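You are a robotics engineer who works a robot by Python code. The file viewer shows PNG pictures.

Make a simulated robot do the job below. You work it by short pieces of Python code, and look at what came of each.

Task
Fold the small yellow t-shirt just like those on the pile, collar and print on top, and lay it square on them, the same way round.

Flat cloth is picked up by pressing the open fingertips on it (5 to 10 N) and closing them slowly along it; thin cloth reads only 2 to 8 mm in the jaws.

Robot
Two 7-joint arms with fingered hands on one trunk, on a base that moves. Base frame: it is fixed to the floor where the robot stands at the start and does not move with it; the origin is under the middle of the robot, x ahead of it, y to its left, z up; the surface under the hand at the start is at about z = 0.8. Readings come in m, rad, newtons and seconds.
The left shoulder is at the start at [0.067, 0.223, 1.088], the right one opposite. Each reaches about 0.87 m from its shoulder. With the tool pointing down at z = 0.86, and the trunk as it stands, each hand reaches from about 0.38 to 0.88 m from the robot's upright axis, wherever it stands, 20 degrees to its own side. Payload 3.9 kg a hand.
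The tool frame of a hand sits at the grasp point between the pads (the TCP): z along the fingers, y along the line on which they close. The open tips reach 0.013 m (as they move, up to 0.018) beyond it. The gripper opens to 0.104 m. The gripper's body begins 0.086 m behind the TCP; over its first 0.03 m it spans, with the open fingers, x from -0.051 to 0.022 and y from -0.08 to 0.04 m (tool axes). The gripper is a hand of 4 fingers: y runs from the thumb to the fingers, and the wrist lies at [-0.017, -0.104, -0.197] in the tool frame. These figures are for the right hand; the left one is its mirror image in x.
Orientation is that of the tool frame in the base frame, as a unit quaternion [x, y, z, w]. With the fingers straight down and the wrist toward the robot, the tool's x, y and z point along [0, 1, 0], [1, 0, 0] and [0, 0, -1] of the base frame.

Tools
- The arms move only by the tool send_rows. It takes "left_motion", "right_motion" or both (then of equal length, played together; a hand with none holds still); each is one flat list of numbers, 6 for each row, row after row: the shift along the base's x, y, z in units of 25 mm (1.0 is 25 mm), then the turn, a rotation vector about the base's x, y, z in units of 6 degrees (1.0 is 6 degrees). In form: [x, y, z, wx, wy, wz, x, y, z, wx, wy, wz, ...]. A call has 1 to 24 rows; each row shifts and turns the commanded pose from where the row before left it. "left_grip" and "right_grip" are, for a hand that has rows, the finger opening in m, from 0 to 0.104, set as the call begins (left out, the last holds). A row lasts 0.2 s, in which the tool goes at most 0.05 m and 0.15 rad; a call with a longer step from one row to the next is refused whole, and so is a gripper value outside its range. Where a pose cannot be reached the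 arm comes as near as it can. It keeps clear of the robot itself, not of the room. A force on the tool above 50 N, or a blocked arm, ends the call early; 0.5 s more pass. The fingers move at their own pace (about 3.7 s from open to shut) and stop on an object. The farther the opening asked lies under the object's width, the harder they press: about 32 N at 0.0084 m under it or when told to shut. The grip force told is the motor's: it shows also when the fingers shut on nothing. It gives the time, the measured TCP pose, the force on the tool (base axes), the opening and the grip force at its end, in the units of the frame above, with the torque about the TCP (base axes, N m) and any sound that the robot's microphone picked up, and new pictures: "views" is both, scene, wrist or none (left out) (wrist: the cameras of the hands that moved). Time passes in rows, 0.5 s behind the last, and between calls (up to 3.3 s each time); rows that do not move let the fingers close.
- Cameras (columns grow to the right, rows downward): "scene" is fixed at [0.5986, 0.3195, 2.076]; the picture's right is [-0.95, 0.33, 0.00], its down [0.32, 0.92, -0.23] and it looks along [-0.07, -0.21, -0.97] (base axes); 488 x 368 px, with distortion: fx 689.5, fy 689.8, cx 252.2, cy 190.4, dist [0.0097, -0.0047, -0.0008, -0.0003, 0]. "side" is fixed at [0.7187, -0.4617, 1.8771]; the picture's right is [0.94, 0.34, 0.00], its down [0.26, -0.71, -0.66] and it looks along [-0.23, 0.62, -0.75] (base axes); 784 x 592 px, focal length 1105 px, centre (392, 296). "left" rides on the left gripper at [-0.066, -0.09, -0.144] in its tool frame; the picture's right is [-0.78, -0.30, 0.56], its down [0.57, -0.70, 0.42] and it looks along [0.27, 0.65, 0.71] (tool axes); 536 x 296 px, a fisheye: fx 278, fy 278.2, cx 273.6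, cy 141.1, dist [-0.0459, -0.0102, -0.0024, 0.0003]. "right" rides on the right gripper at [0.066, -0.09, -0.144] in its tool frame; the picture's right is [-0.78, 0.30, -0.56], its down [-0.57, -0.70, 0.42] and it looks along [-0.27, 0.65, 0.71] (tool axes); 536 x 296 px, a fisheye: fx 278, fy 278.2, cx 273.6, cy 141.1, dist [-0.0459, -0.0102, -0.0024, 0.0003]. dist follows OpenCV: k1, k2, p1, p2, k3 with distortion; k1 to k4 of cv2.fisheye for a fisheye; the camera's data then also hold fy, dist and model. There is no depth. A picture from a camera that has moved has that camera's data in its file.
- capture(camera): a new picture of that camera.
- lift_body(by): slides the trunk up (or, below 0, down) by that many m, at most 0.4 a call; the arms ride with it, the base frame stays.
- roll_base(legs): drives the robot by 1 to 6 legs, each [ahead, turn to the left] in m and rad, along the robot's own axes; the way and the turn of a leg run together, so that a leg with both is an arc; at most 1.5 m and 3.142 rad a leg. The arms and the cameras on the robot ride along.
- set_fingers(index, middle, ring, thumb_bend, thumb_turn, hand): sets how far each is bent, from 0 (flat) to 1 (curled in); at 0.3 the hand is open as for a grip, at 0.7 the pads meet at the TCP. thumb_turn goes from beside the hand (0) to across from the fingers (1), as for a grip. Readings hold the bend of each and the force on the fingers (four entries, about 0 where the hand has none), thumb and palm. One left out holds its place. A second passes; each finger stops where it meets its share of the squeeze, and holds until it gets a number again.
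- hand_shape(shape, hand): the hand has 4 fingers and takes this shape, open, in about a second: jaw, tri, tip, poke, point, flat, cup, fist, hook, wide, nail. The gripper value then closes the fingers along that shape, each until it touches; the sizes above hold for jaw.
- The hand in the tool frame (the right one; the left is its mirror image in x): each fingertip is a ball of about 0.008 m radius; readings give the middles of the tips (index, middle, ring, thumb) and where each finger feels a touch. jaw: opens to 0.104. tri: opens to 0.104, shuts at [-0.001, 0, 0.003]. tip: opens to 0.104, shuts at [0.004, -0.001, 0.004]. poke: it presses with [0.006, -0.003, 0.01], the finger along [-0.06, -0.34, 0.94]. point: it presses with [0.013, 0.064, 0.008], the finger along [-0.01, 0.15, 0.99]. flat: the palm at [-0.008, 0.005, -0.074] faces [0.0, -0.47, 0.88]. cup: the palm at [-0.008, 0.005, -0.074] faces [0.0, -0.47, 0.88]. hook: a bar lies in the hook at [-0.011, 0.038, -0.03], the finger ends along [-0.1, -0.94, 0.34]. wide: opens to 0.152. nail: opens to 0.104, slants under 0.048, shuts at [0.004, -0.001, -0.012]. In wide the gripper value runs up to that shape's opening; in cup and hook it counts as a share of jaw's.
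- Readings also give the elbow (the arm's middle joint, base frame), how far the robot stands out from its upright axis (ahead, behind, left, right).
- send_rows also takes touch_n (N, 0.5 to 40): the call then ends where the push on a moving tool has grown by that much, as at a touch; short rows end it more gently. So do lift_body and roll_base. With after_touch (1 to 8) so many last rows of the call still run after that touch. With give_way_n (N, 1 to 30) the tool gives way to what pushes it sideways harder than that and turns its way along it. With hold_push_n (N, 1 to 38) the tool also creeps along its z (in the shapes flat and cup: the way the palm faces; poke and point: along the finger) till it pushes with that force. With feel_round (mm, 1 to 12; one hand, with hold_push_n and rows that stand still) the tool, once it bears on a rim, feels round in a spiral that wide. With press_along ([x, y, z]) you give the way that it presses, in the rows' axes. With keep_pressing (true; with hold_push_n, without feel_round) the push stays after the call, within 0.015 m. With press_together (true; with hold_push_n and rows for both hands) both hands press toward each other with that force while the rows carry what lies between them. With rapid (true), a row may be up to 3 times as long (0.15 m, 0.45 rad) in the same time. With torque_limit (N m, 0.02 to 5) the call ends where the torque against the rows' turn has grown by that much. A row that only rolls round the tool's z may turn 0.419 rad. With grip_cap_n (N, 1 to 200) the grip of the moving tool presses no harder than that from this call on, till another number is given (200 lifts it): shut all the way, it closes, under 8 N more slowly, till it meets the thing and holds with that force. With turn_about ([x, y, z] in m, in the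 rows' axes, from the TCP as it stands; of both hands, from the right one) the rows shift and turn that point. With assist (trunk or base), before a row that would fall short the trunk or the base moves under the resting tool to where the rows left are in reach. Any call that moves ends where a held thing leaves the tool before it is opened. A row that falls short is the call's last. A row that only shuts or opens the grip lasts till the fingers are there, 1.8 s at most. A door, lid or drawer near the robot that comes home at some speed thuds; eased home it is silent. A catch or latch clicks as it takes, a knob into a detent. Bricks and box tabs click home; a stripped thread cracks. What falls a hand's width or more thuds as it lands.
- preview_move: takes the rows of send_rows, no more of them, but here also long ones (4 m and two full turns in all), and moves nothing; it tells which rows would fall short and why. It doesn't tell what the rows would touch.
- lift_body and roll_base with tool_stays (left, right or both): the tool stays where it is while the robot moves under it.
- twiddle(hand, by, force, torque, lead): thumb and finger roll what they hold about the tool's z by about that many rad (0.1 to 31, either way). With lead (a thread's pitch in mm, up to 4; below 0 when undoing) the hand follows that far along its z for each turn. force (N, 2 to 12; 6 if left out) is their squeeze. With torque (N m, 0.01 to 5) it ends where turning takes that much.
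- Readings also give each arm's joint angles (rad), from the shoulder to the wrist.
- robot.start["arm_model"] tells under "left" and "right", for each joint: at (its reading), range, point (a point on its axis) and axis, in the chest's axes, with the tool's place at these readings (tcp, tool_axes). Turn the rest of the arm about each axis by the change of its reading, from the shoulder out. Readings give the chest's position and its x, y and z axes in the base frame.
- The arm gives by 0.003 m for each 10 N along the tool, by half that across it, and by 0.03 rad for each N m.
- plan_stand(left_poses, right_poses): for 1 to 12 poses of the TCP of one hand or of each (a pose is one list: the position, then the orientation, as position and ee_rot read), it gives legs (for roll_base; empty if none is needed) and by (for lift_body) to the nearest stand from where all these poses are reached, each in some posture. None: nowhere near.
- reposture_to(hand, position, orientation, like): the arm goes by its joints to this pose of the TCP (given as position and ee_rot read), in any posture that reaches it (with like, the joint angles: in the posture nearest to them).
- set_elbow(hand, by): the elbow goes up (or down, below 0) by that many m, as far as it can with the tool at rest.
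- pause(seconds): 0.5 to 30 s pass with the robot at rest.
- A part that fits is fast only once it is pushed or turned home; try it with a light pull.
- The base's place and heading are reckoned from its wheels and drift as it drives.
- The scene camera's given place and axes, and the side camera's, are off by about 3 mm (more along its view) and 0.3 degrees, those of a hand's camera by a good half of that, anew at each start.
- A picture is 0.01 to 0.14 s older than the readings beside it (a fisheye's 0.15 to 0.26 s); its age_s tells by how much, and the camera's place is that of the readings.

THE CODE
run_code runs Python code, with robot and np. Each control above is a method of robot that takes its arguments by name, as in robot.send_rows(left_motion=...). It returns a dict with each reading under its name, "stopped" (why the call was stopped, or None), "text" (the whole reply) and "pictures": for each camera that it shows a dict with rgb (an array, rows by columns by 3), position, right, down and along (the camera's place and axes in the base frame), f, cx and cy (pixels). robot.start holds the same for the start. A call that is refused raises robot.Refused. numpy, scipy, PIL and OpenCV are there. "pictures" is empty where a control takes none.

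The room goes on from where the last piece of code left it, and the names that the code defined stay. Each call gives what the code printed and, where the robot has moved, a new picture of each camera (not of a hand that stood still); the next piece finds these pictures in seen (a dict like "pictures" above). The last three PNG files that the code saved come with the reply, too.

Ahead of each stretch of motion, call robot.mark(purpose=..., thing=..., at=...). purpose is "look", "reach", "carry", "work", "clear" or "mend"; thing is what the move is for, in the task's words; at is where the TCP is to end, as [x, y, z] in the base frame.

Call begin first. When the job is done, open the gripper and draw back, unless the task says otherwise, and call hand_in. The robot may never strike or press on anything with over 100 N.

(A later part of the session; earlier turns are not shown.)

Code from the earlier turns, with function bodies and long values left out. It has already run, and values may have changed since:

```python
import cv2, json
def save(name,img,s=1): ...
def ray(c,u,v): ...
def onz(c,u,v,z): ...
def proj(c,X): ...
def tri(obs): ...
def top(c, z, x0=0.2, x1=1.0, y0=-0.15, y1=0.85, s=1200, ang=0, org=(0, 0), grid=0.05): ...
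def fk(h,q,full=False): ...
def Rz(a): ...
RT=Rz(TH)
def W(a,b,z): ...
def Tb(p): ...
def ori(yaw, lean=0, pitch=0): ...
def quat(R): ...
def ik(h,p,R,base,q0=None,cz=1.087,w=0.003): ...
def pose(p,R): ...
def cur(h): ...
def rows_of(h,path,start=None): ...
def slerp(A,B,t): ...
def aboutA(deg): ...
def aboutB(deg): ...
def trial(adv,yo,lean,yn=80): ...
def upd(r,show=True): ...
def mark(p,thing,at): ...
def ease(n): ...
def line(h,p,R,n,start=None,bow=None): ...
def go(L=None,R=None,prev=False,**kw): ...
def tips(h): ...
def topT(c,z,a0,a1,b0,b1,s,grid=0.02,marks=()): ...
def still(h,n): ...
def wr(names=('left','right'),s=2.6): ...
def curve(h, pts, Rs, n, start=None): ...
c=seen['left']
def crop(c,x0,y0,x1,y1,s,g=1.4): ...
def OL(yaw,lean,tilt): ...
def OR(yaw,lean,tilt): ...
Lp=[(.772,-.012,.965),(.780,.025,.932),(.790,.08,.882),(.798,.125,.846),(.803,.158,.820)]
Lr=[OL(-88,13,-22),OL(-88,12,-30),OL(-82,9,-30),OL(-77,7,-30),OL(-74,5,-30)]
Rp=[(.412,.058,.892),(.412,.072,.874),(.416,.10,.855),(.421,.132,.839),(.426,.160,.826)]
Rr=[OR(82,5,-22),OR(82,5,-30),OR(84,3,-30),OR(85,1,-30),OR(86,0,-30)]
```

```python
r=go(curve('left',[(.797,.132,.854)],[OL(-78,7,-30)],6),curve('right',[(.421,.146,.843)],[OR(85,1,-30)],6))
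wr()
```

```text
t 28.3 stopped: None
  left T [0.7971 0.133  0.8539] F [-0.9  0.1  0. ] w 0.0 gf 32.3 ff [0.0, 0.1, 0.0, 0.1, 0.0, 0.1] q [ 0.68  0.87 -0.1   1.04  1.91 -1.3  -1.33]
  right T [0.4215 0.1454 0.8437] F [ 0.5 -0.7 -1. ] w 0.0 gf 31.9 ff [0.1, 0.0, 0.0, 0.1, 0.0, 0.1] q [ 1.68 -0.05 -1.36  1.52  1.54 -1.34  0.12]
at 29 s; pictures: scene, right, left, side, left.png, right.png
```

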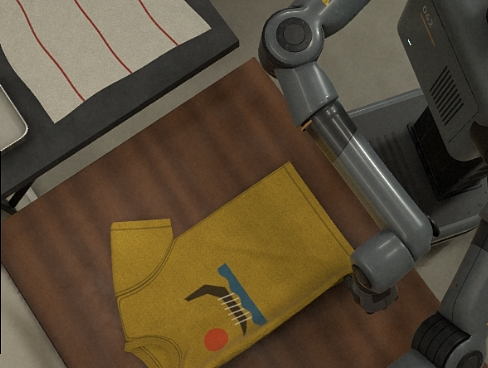

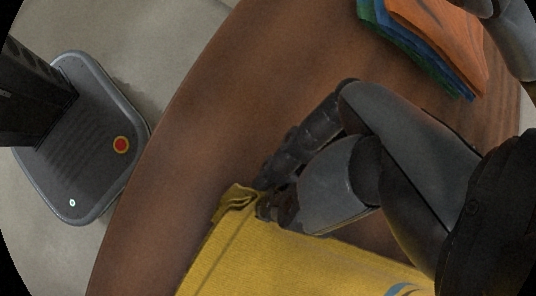

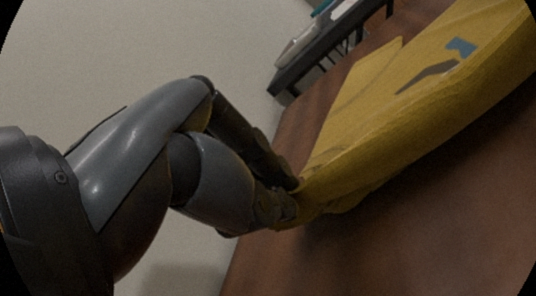

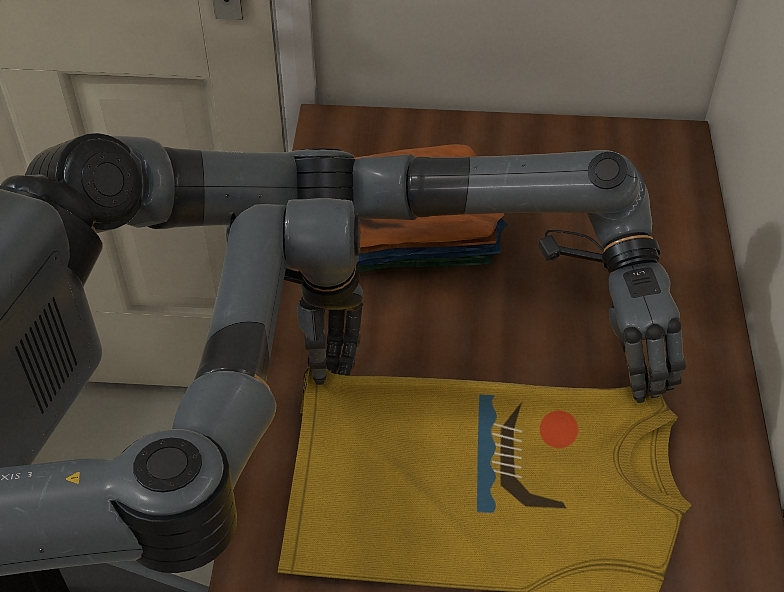

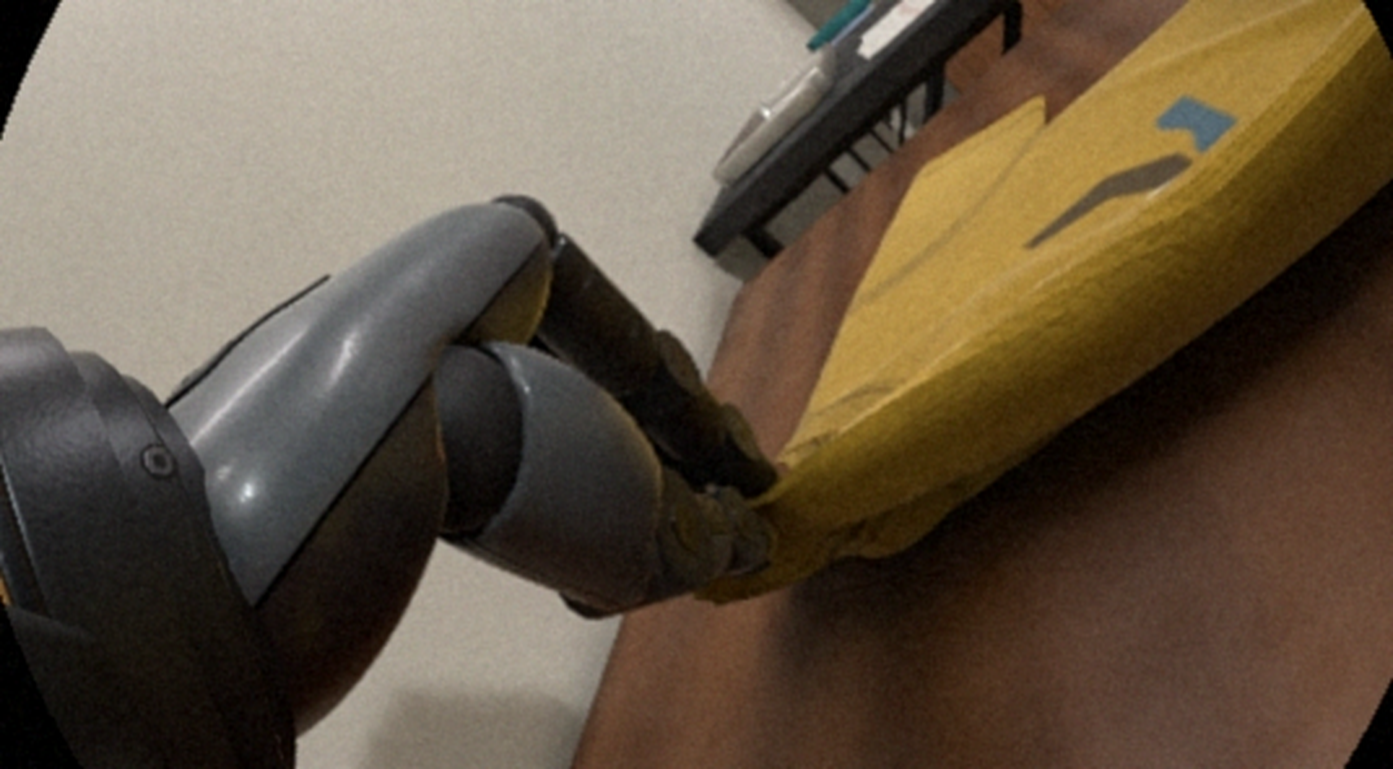

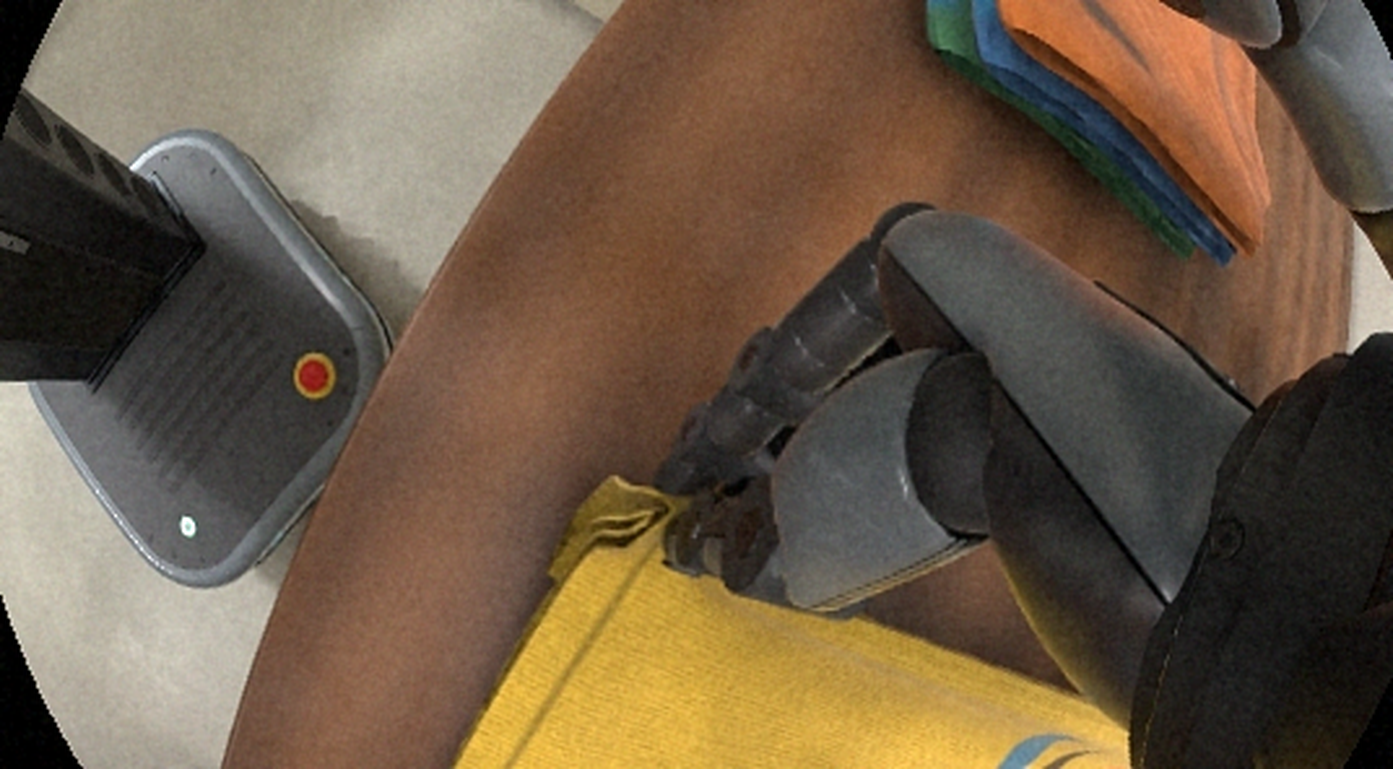

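```python
r=go(curve('left',[(.802,.168,.821)],[OL(-75,6,-30)],6),curve('right',[(.425,.168,.826)],[OR(86,0,-30)],6))
wr()
save('t1.png',topT(robot.capture(camera='side')['pictures']['side'],0.805,0.36,0.92,-0.2,0.34,2000))
```

```text
t 30.7 stopped: None
  left T [0.8017 0.1673 0.8215] F [-1.4  0.1  0.4] w 0.0 gf 32.0 ff [0.0, 0.0, 0.0, 0.0, 0.0, 0.1] q [ 0.67  0.85 -0.08  0.9   1.91 -1.31 -1.44]
  right T [0.4245 0.1684 0.8249] F [ 0.6 -0.7 -0.8] w 0.0 gf 32.1 ff [0.0, 0.0, 0.0, 0.1, 0.0, 0.0] q [ 1.75 -0.15 -1.43  1.37  1.63 -1.26  0.06]
at 31 s; pictures: scene, right, left, side, left.png, right.png, t1.png
```

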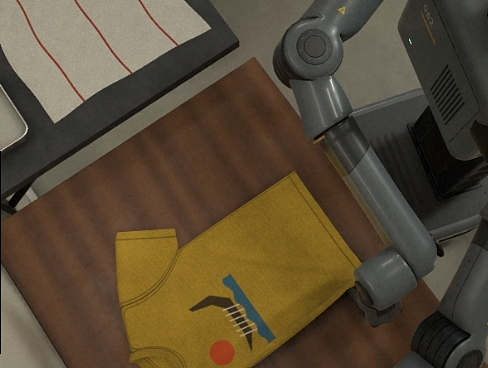

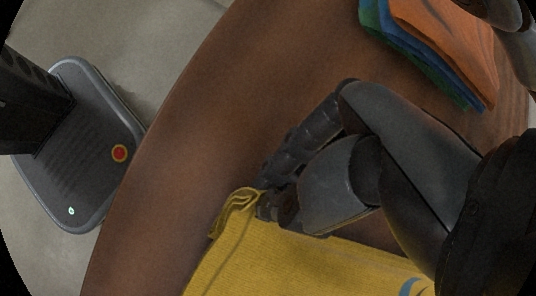

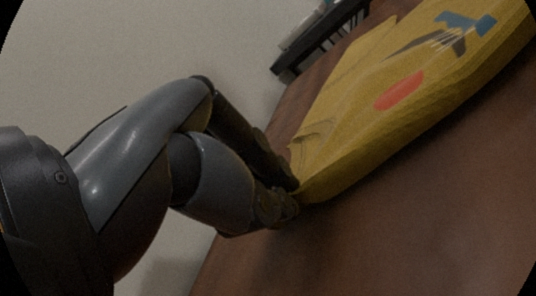

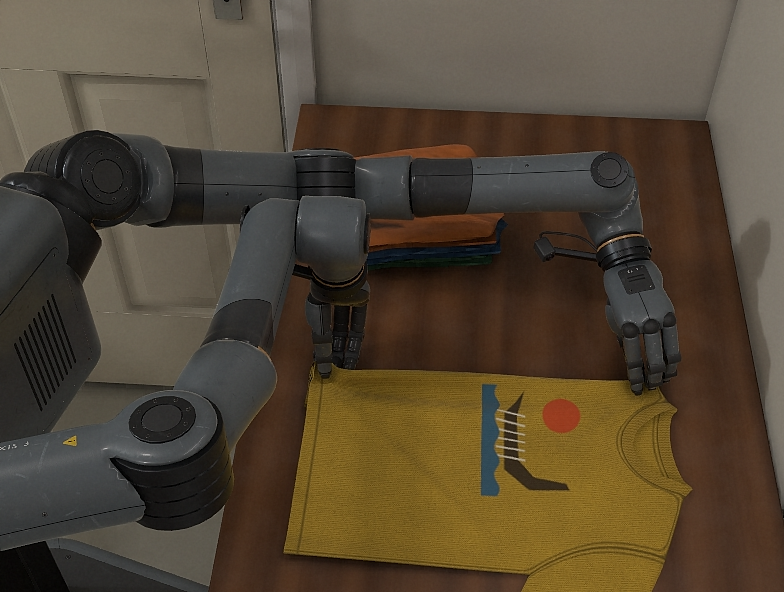

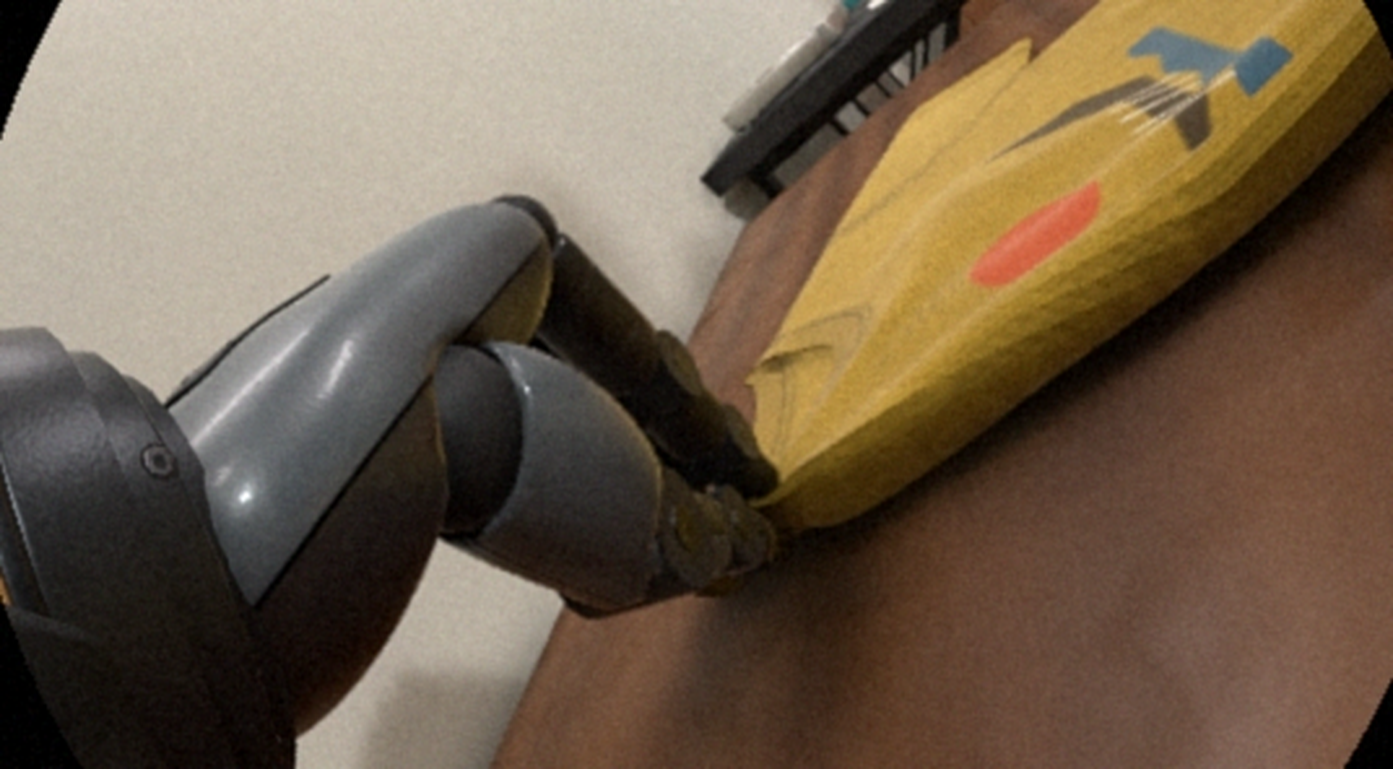

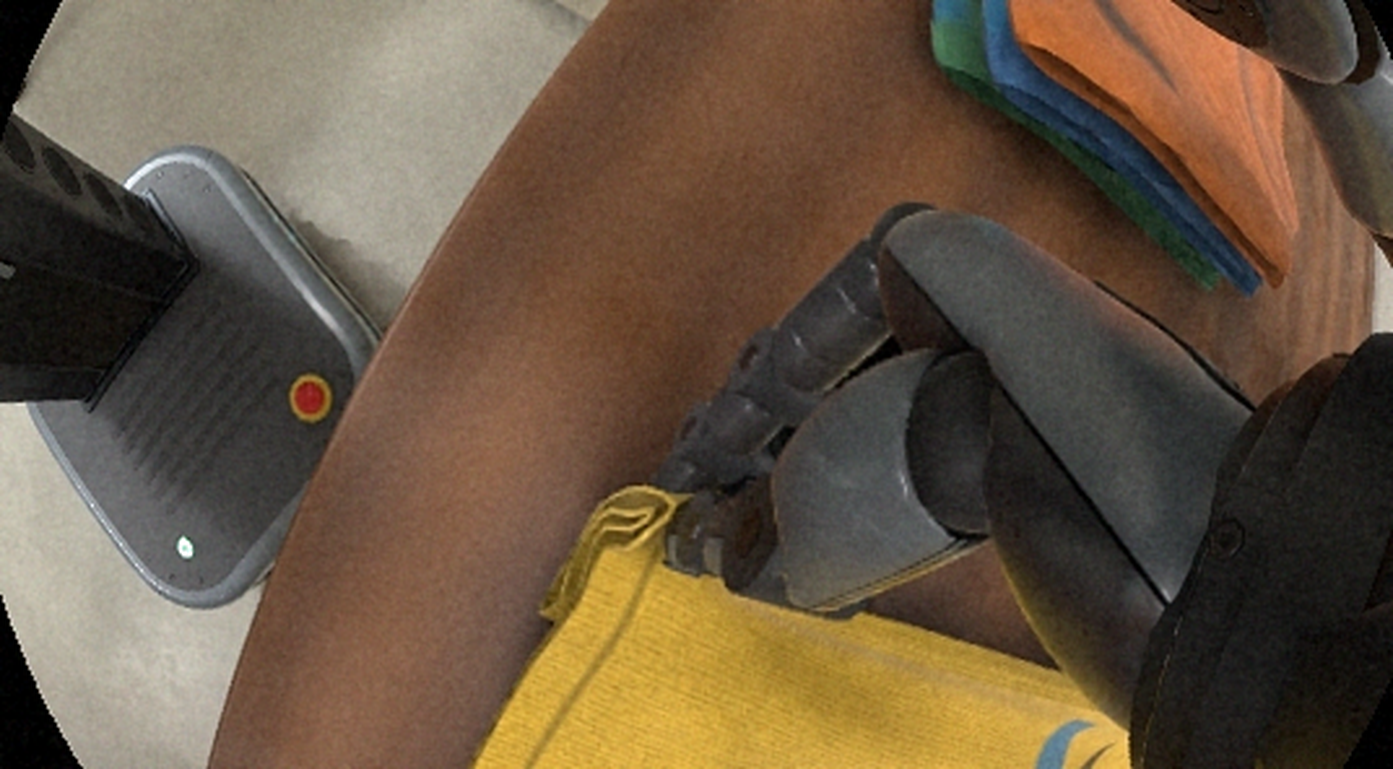

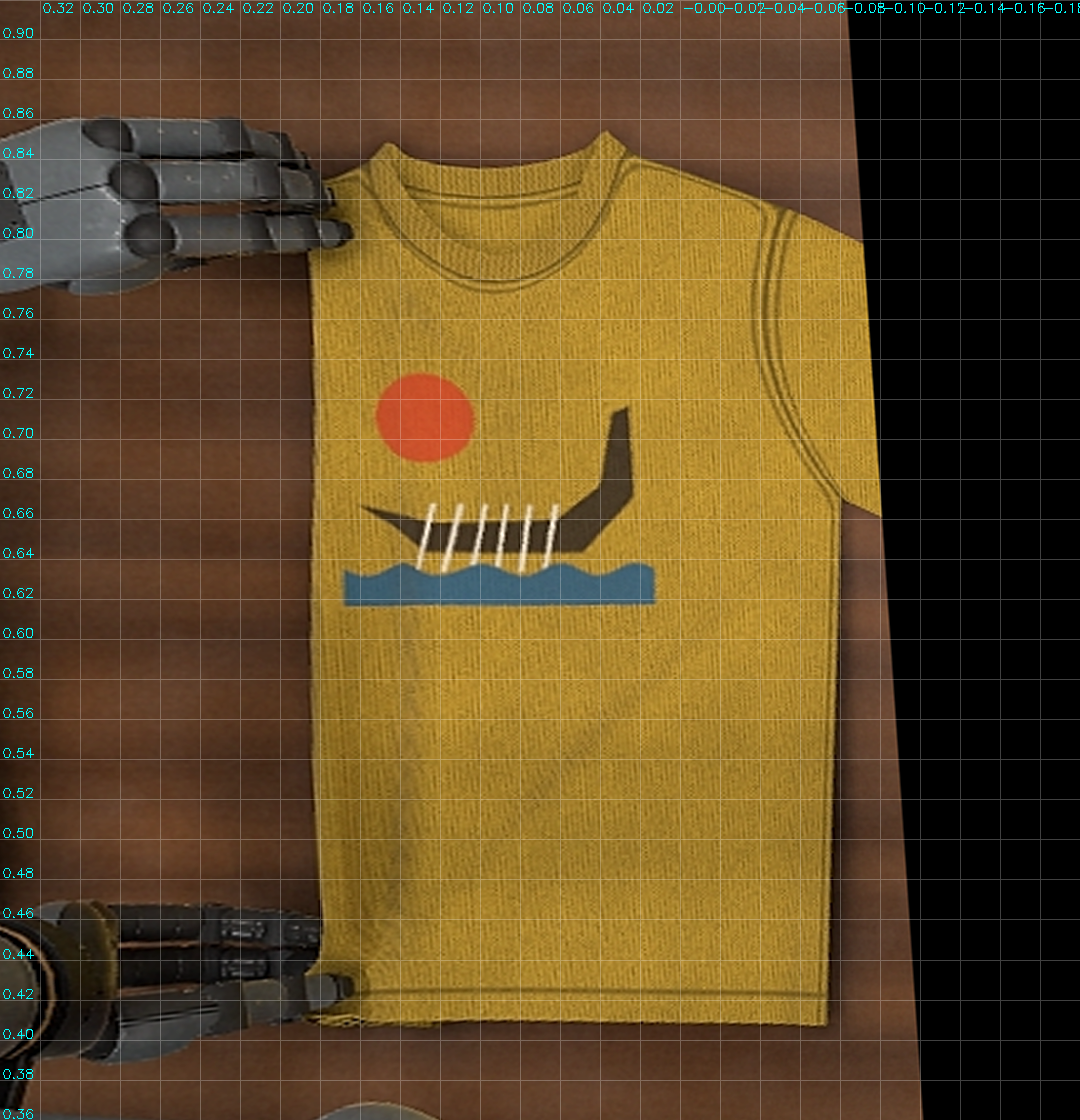

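```python
mark('clear','yellow t-shirt, left fold',W(.802,.18,.84))
r=go(line('left',W(.802,.174,.832),OL(-75,6,-28),7),line('right',W(.425,.174,.836),OR(86,0,-28),7),left_grip=0.04,right_grip=0.04)
RL=aboutB(5)@ori(-76);RR=ori(86)
mark('reach','yellow t-shirt, shoulder and hem ends of its right fold line',W(.80,0,.812))
L=curve('left',[(.802,.168,.872),(.801,.085,.885),(.80,0.0,.86)],[OL(-75,6,-20),OL(-76,5,-8),RL],14)
R=curve('right',[(.426,.168,.875),(.428,.085,.888),(.43,0.0,.862)],[OR(86,0,-20),OR(86,0,-8),RR],14)
r=go(L,R)
wr()
save('t1.png',topT(robot.capture(camera='scene')['pictures']['scene'],0.805,0.36,0.92,-0.2,0.34,2000))
```

```text
t 32.6 stopped: None
  left T [0.8027 0.1743 0.8321] F [0.1 0.2 0.7] w 0.0403 gf 0.0 ff [0.0, 0.0, 0.1, 0.0, 0.0, 0.0] q [ 0.68  0.87 -0.09  0.92  1.9  -1.32 -1.4 ]
  right T [0.4254 0.1743 0.836 ] F [ 0.1 -0.7 -0.8] w 0.041 gf 0.0 ff [0.0, 0.1, 0.1, 0.1, 0.0, 0.1] q [ 1.83 -0.12 -1.45  1.38  1.71 -1.18  0.06]
t 35.8 stopped: None
  left T [0.7999 0.     0.8596] F [0.4 0.5 0. ] w 0.0402 gf 0.2 ff [0.1, 0.0, 0.1, 0.0, 0.0, 0.1] q [ 0.99  0.75 -0.56  1.17  1.41 -1.24 -0.71]
  right T [ 4.293e-01 -2.000e-04  8.621e-01] F [ 0.   0.1 -0.1] w 0.041 gf 0.1 ff [0.0, 0.0, 0.0, 0.0, 0.0, 0.0] q [ 1.51  0.78 -1.44  2.19  1.62 -0.74 -0.12]
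at 36 s; pictures: scene, right, left, side, left.png, right.png, t1.png
```

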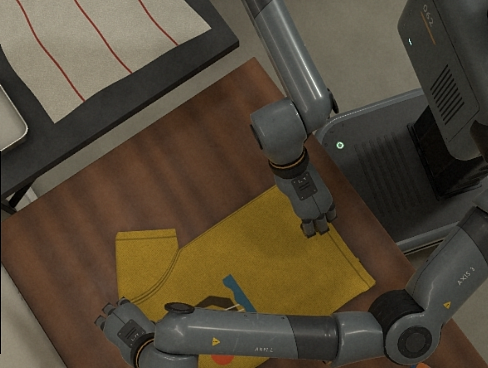

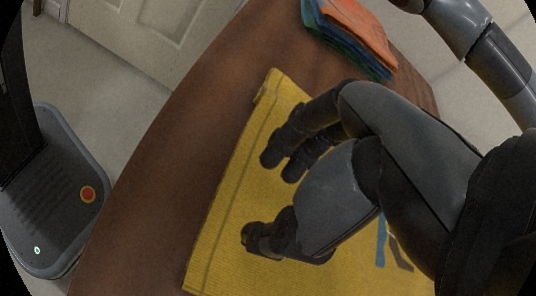

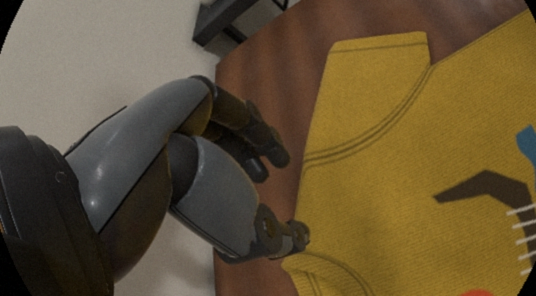

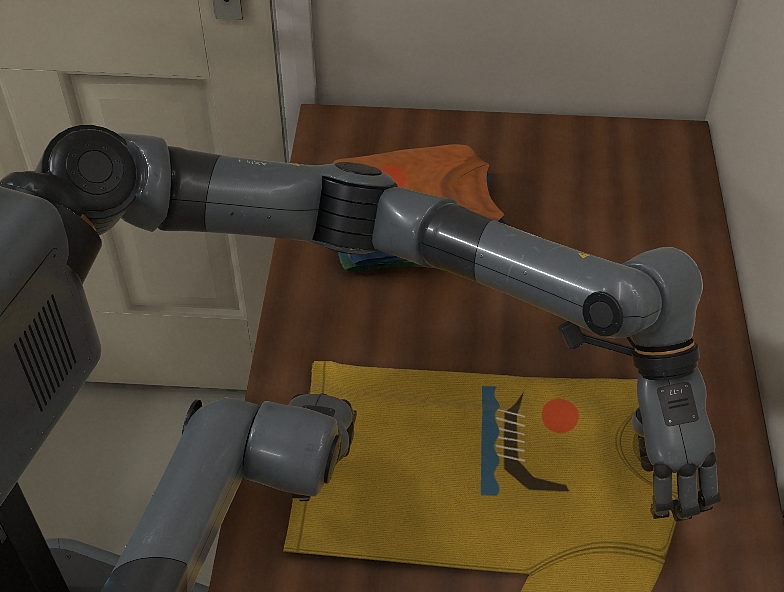

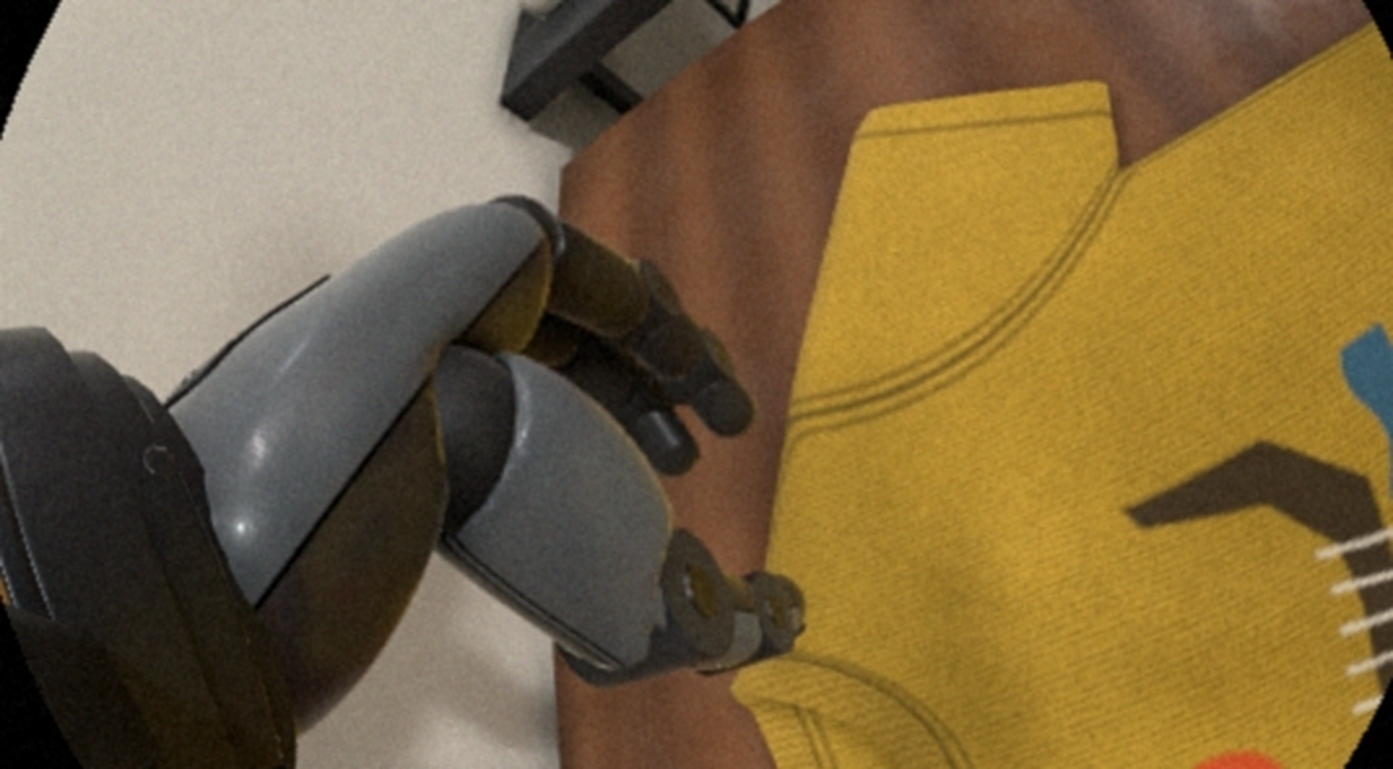

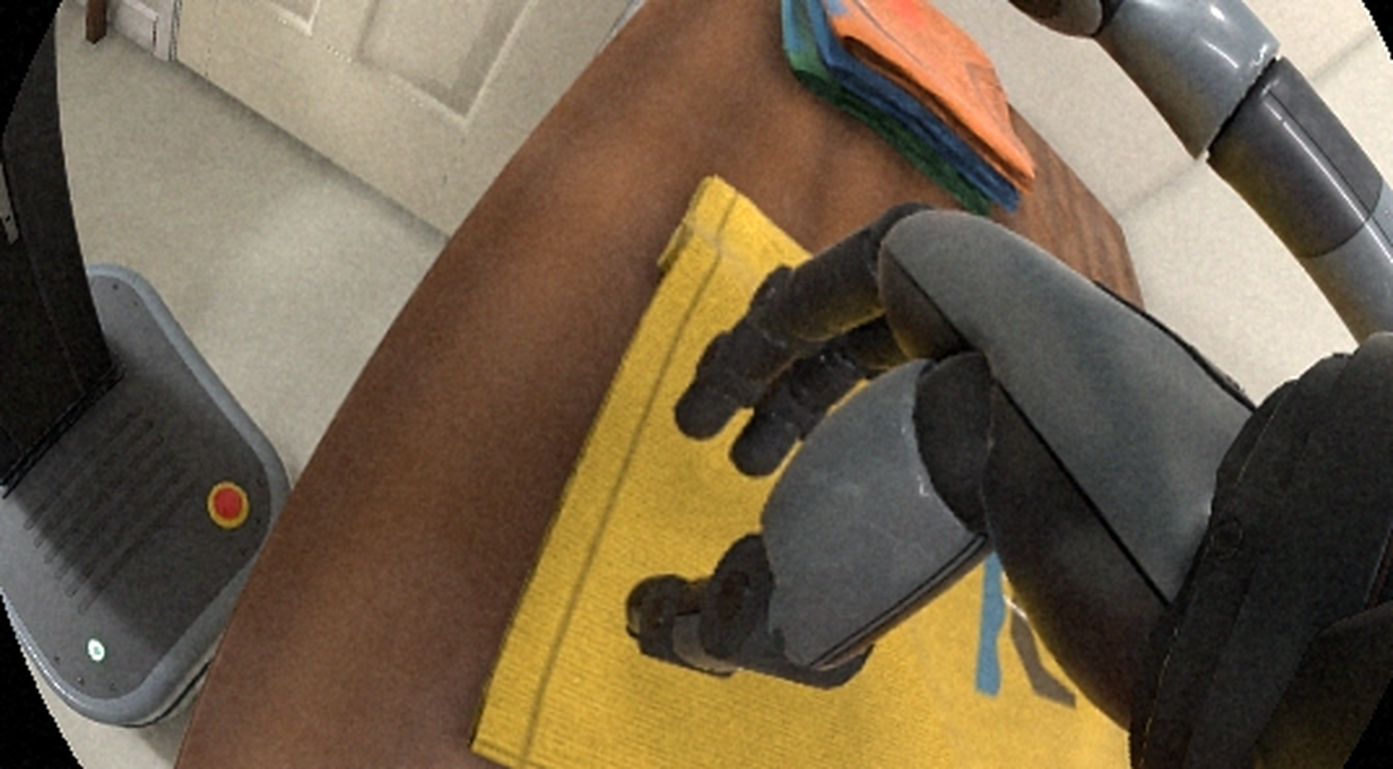

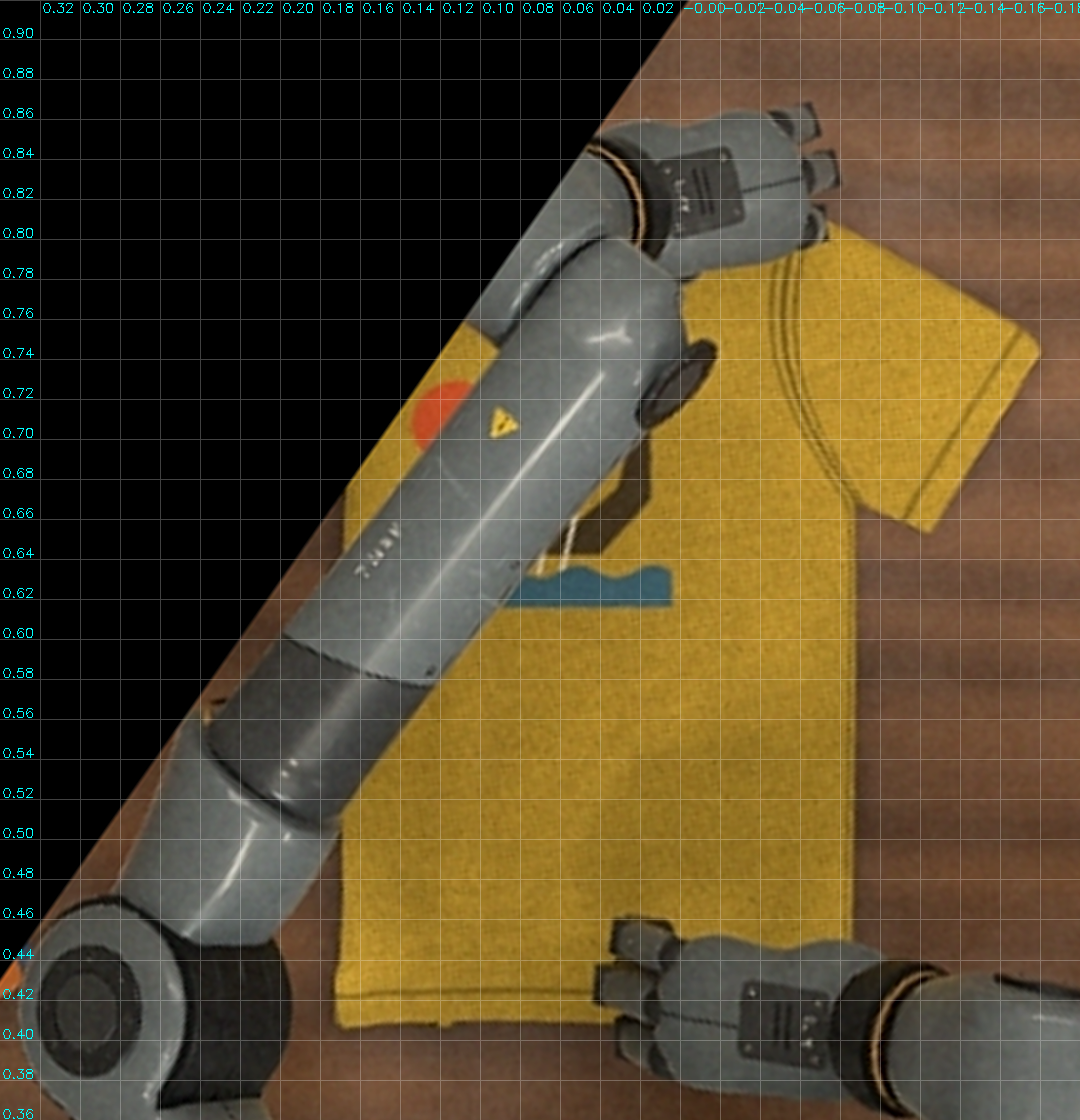

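```python
P3={k:dict(v) for k,v in seen.items()}
print(tips('left').round(4),tips('right').round(4))
save('t1.png',topT(seen['left'],0.802,0.58,0.92,-0.22,0.20,2800,marks=tips('left')))
save('t2.png',topT(seen['right'],0.806,0.34,0.68,-0.14,0.28,2800,marks=tips('right')))
```

```text
[[ 0.798  -0.0285  0.8553]
 [ 0.8174 -0.0249  0.8571]
 [ 0.8377 -0.0199  0.8624]
 [ 0.7925  0.0278  0.8561]] [[ 0.4221  0.0283  0.8584]
 [ 0.4418  0.0272  0.8579]
 [ 0.4631  0.0249  0.862 ]
 [ 0.4277 -0.0294  0.8592]]
at 36 s; pictures: t1.png, t2.png
```

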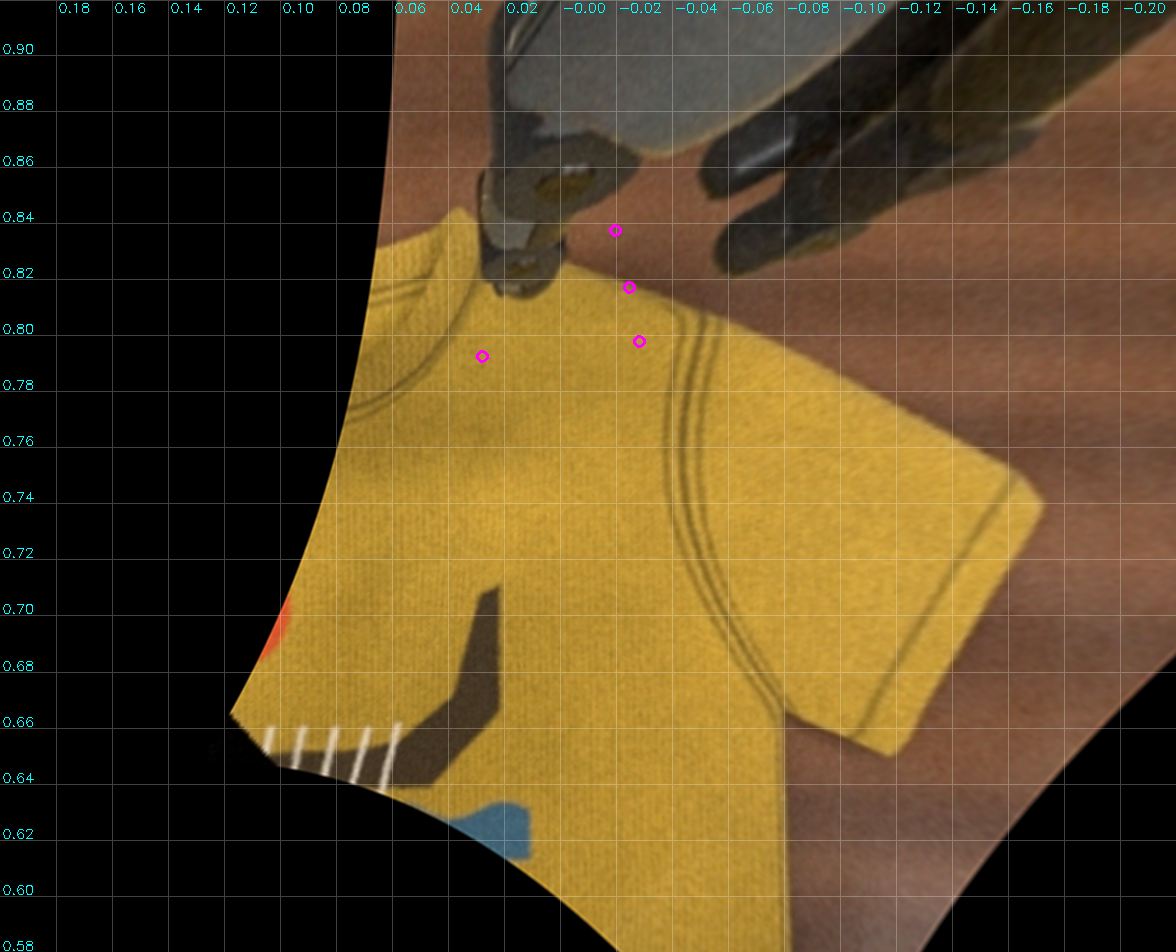

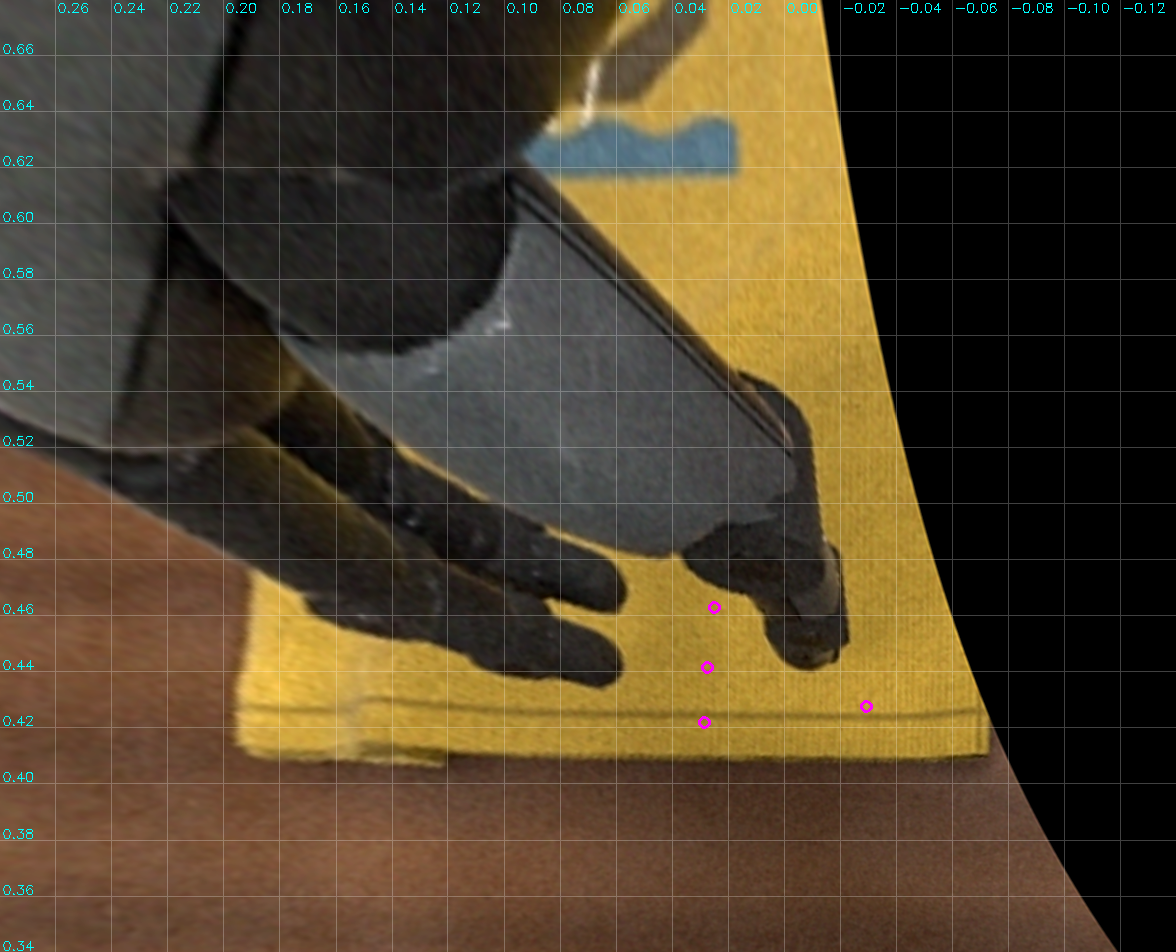

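```python
r=go(line('left',W(.794,-.003,.819),RL,5),line('right',W(.433,.001,.824),RR,5))
r=go(still('left',6),still('right',6),hold_push_n=7)
def shiftrows(d,n,pad): return [float(x) for x in (list(RT@np.array(d)/0.025/n)+[0,0,0])*n+[0]*6*pad]
if min(Tb(r['left_contact_force'])[2],Tb(r['right_contact_force'])[2])>4.5:
    r=upd(robot.send_rows(left_motion=shiftrows([-.004,.021,0],7,2),right_motion=shiftrows([.001,.022,0],7,2),hold_push_n=7,left_grip=0.0,right_grip=0.0))
    print(r['left_fingertips'],r['right_fingertips'])
wr()
save('t1.png',topT(robot.capture(camera='side')['pictures']['side'],0.805,0.36,0.92,-0.2,0.34,2000))
```

```text
t 37.2 stopped: None
  left T [ 0.7938 -0.0026  0.8189] F [0.1 0.3 0.2] w 0.0402 gf 0.1 ff [0.1, 0.0, 0.0, 0.0, 0.0, 0.0] q [ 0.92  0.72 -0.58  1.18  1.38 -1.18 -0.73]
  right T [4.339e-01 4.000e-04 8.237e-01] F [ 0.2  0.3 -0.1] w 0.041 gf 0.0 ff [0.0, 0.0, 0.0, 0.1, 0.0, 0.1] q [ 1.47  0.74 -1.52  2.14  1.54 -0.69 -0.13]
t 38.9 stopped: None
  left T [ 0.7947 -0.0034  0.8106] F [-0.2  0.9  6. ] w 0.0397 gf 0.1 ff [0.0, 0.1, 0.1, 0.0, 0.1, 0.1] q [ 0.92  0.71 -0.58  1.15  1.38 -1.17 -0.74]
  right T [0.4333 0.0012 0.8163] F [ 0.6 -0.1  8. ] w 0.039 gf 0.1 ff [0.0, 0.0, 0.0, 0.1, 0.0, 0.0] q [ 1.46  0.73 -1.53  2.14  1.51 -0.67 -0.12]
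t 41.2 stopped: None
  left T [0.7907 0.0162 0.8109] F [-0.7 -1.8  8.2] w 0.0 gf 31.7 ff [0.0, 0.0, 0.0, 0.0, 0.0, 0.0] q [ 0.88  0.75 -0.56  1.2   1.4  -1.18 -0.76]
  right T [0.4342 0.0231 0.8165] F [ 0.  -0.6  5.1] w 0.0 gf 32.6 ff [0.1, 0.0, 0.0, 0.0, 0.0, 0.1] q [ 1.47  0.66 -1.53  2.1   1.48 -0.68 -0.07]
[[-0.0072, 0.0044, 0.0048], [0.011, 0.0032, 0.0049], [0.0288, 0.0, 0.0], [0.0015, -0.011, 0.0033]] [[0.0062, 0.0031, 0.0037], [-0.0115, 0.0038, 0.0043], [-0.0286, 0.0007, 0.0007], [-0.0013, -0.0098, 0.0029]]
at 42 s; pictures: scene, right, left, side, left.png, right.png, t1.png
```

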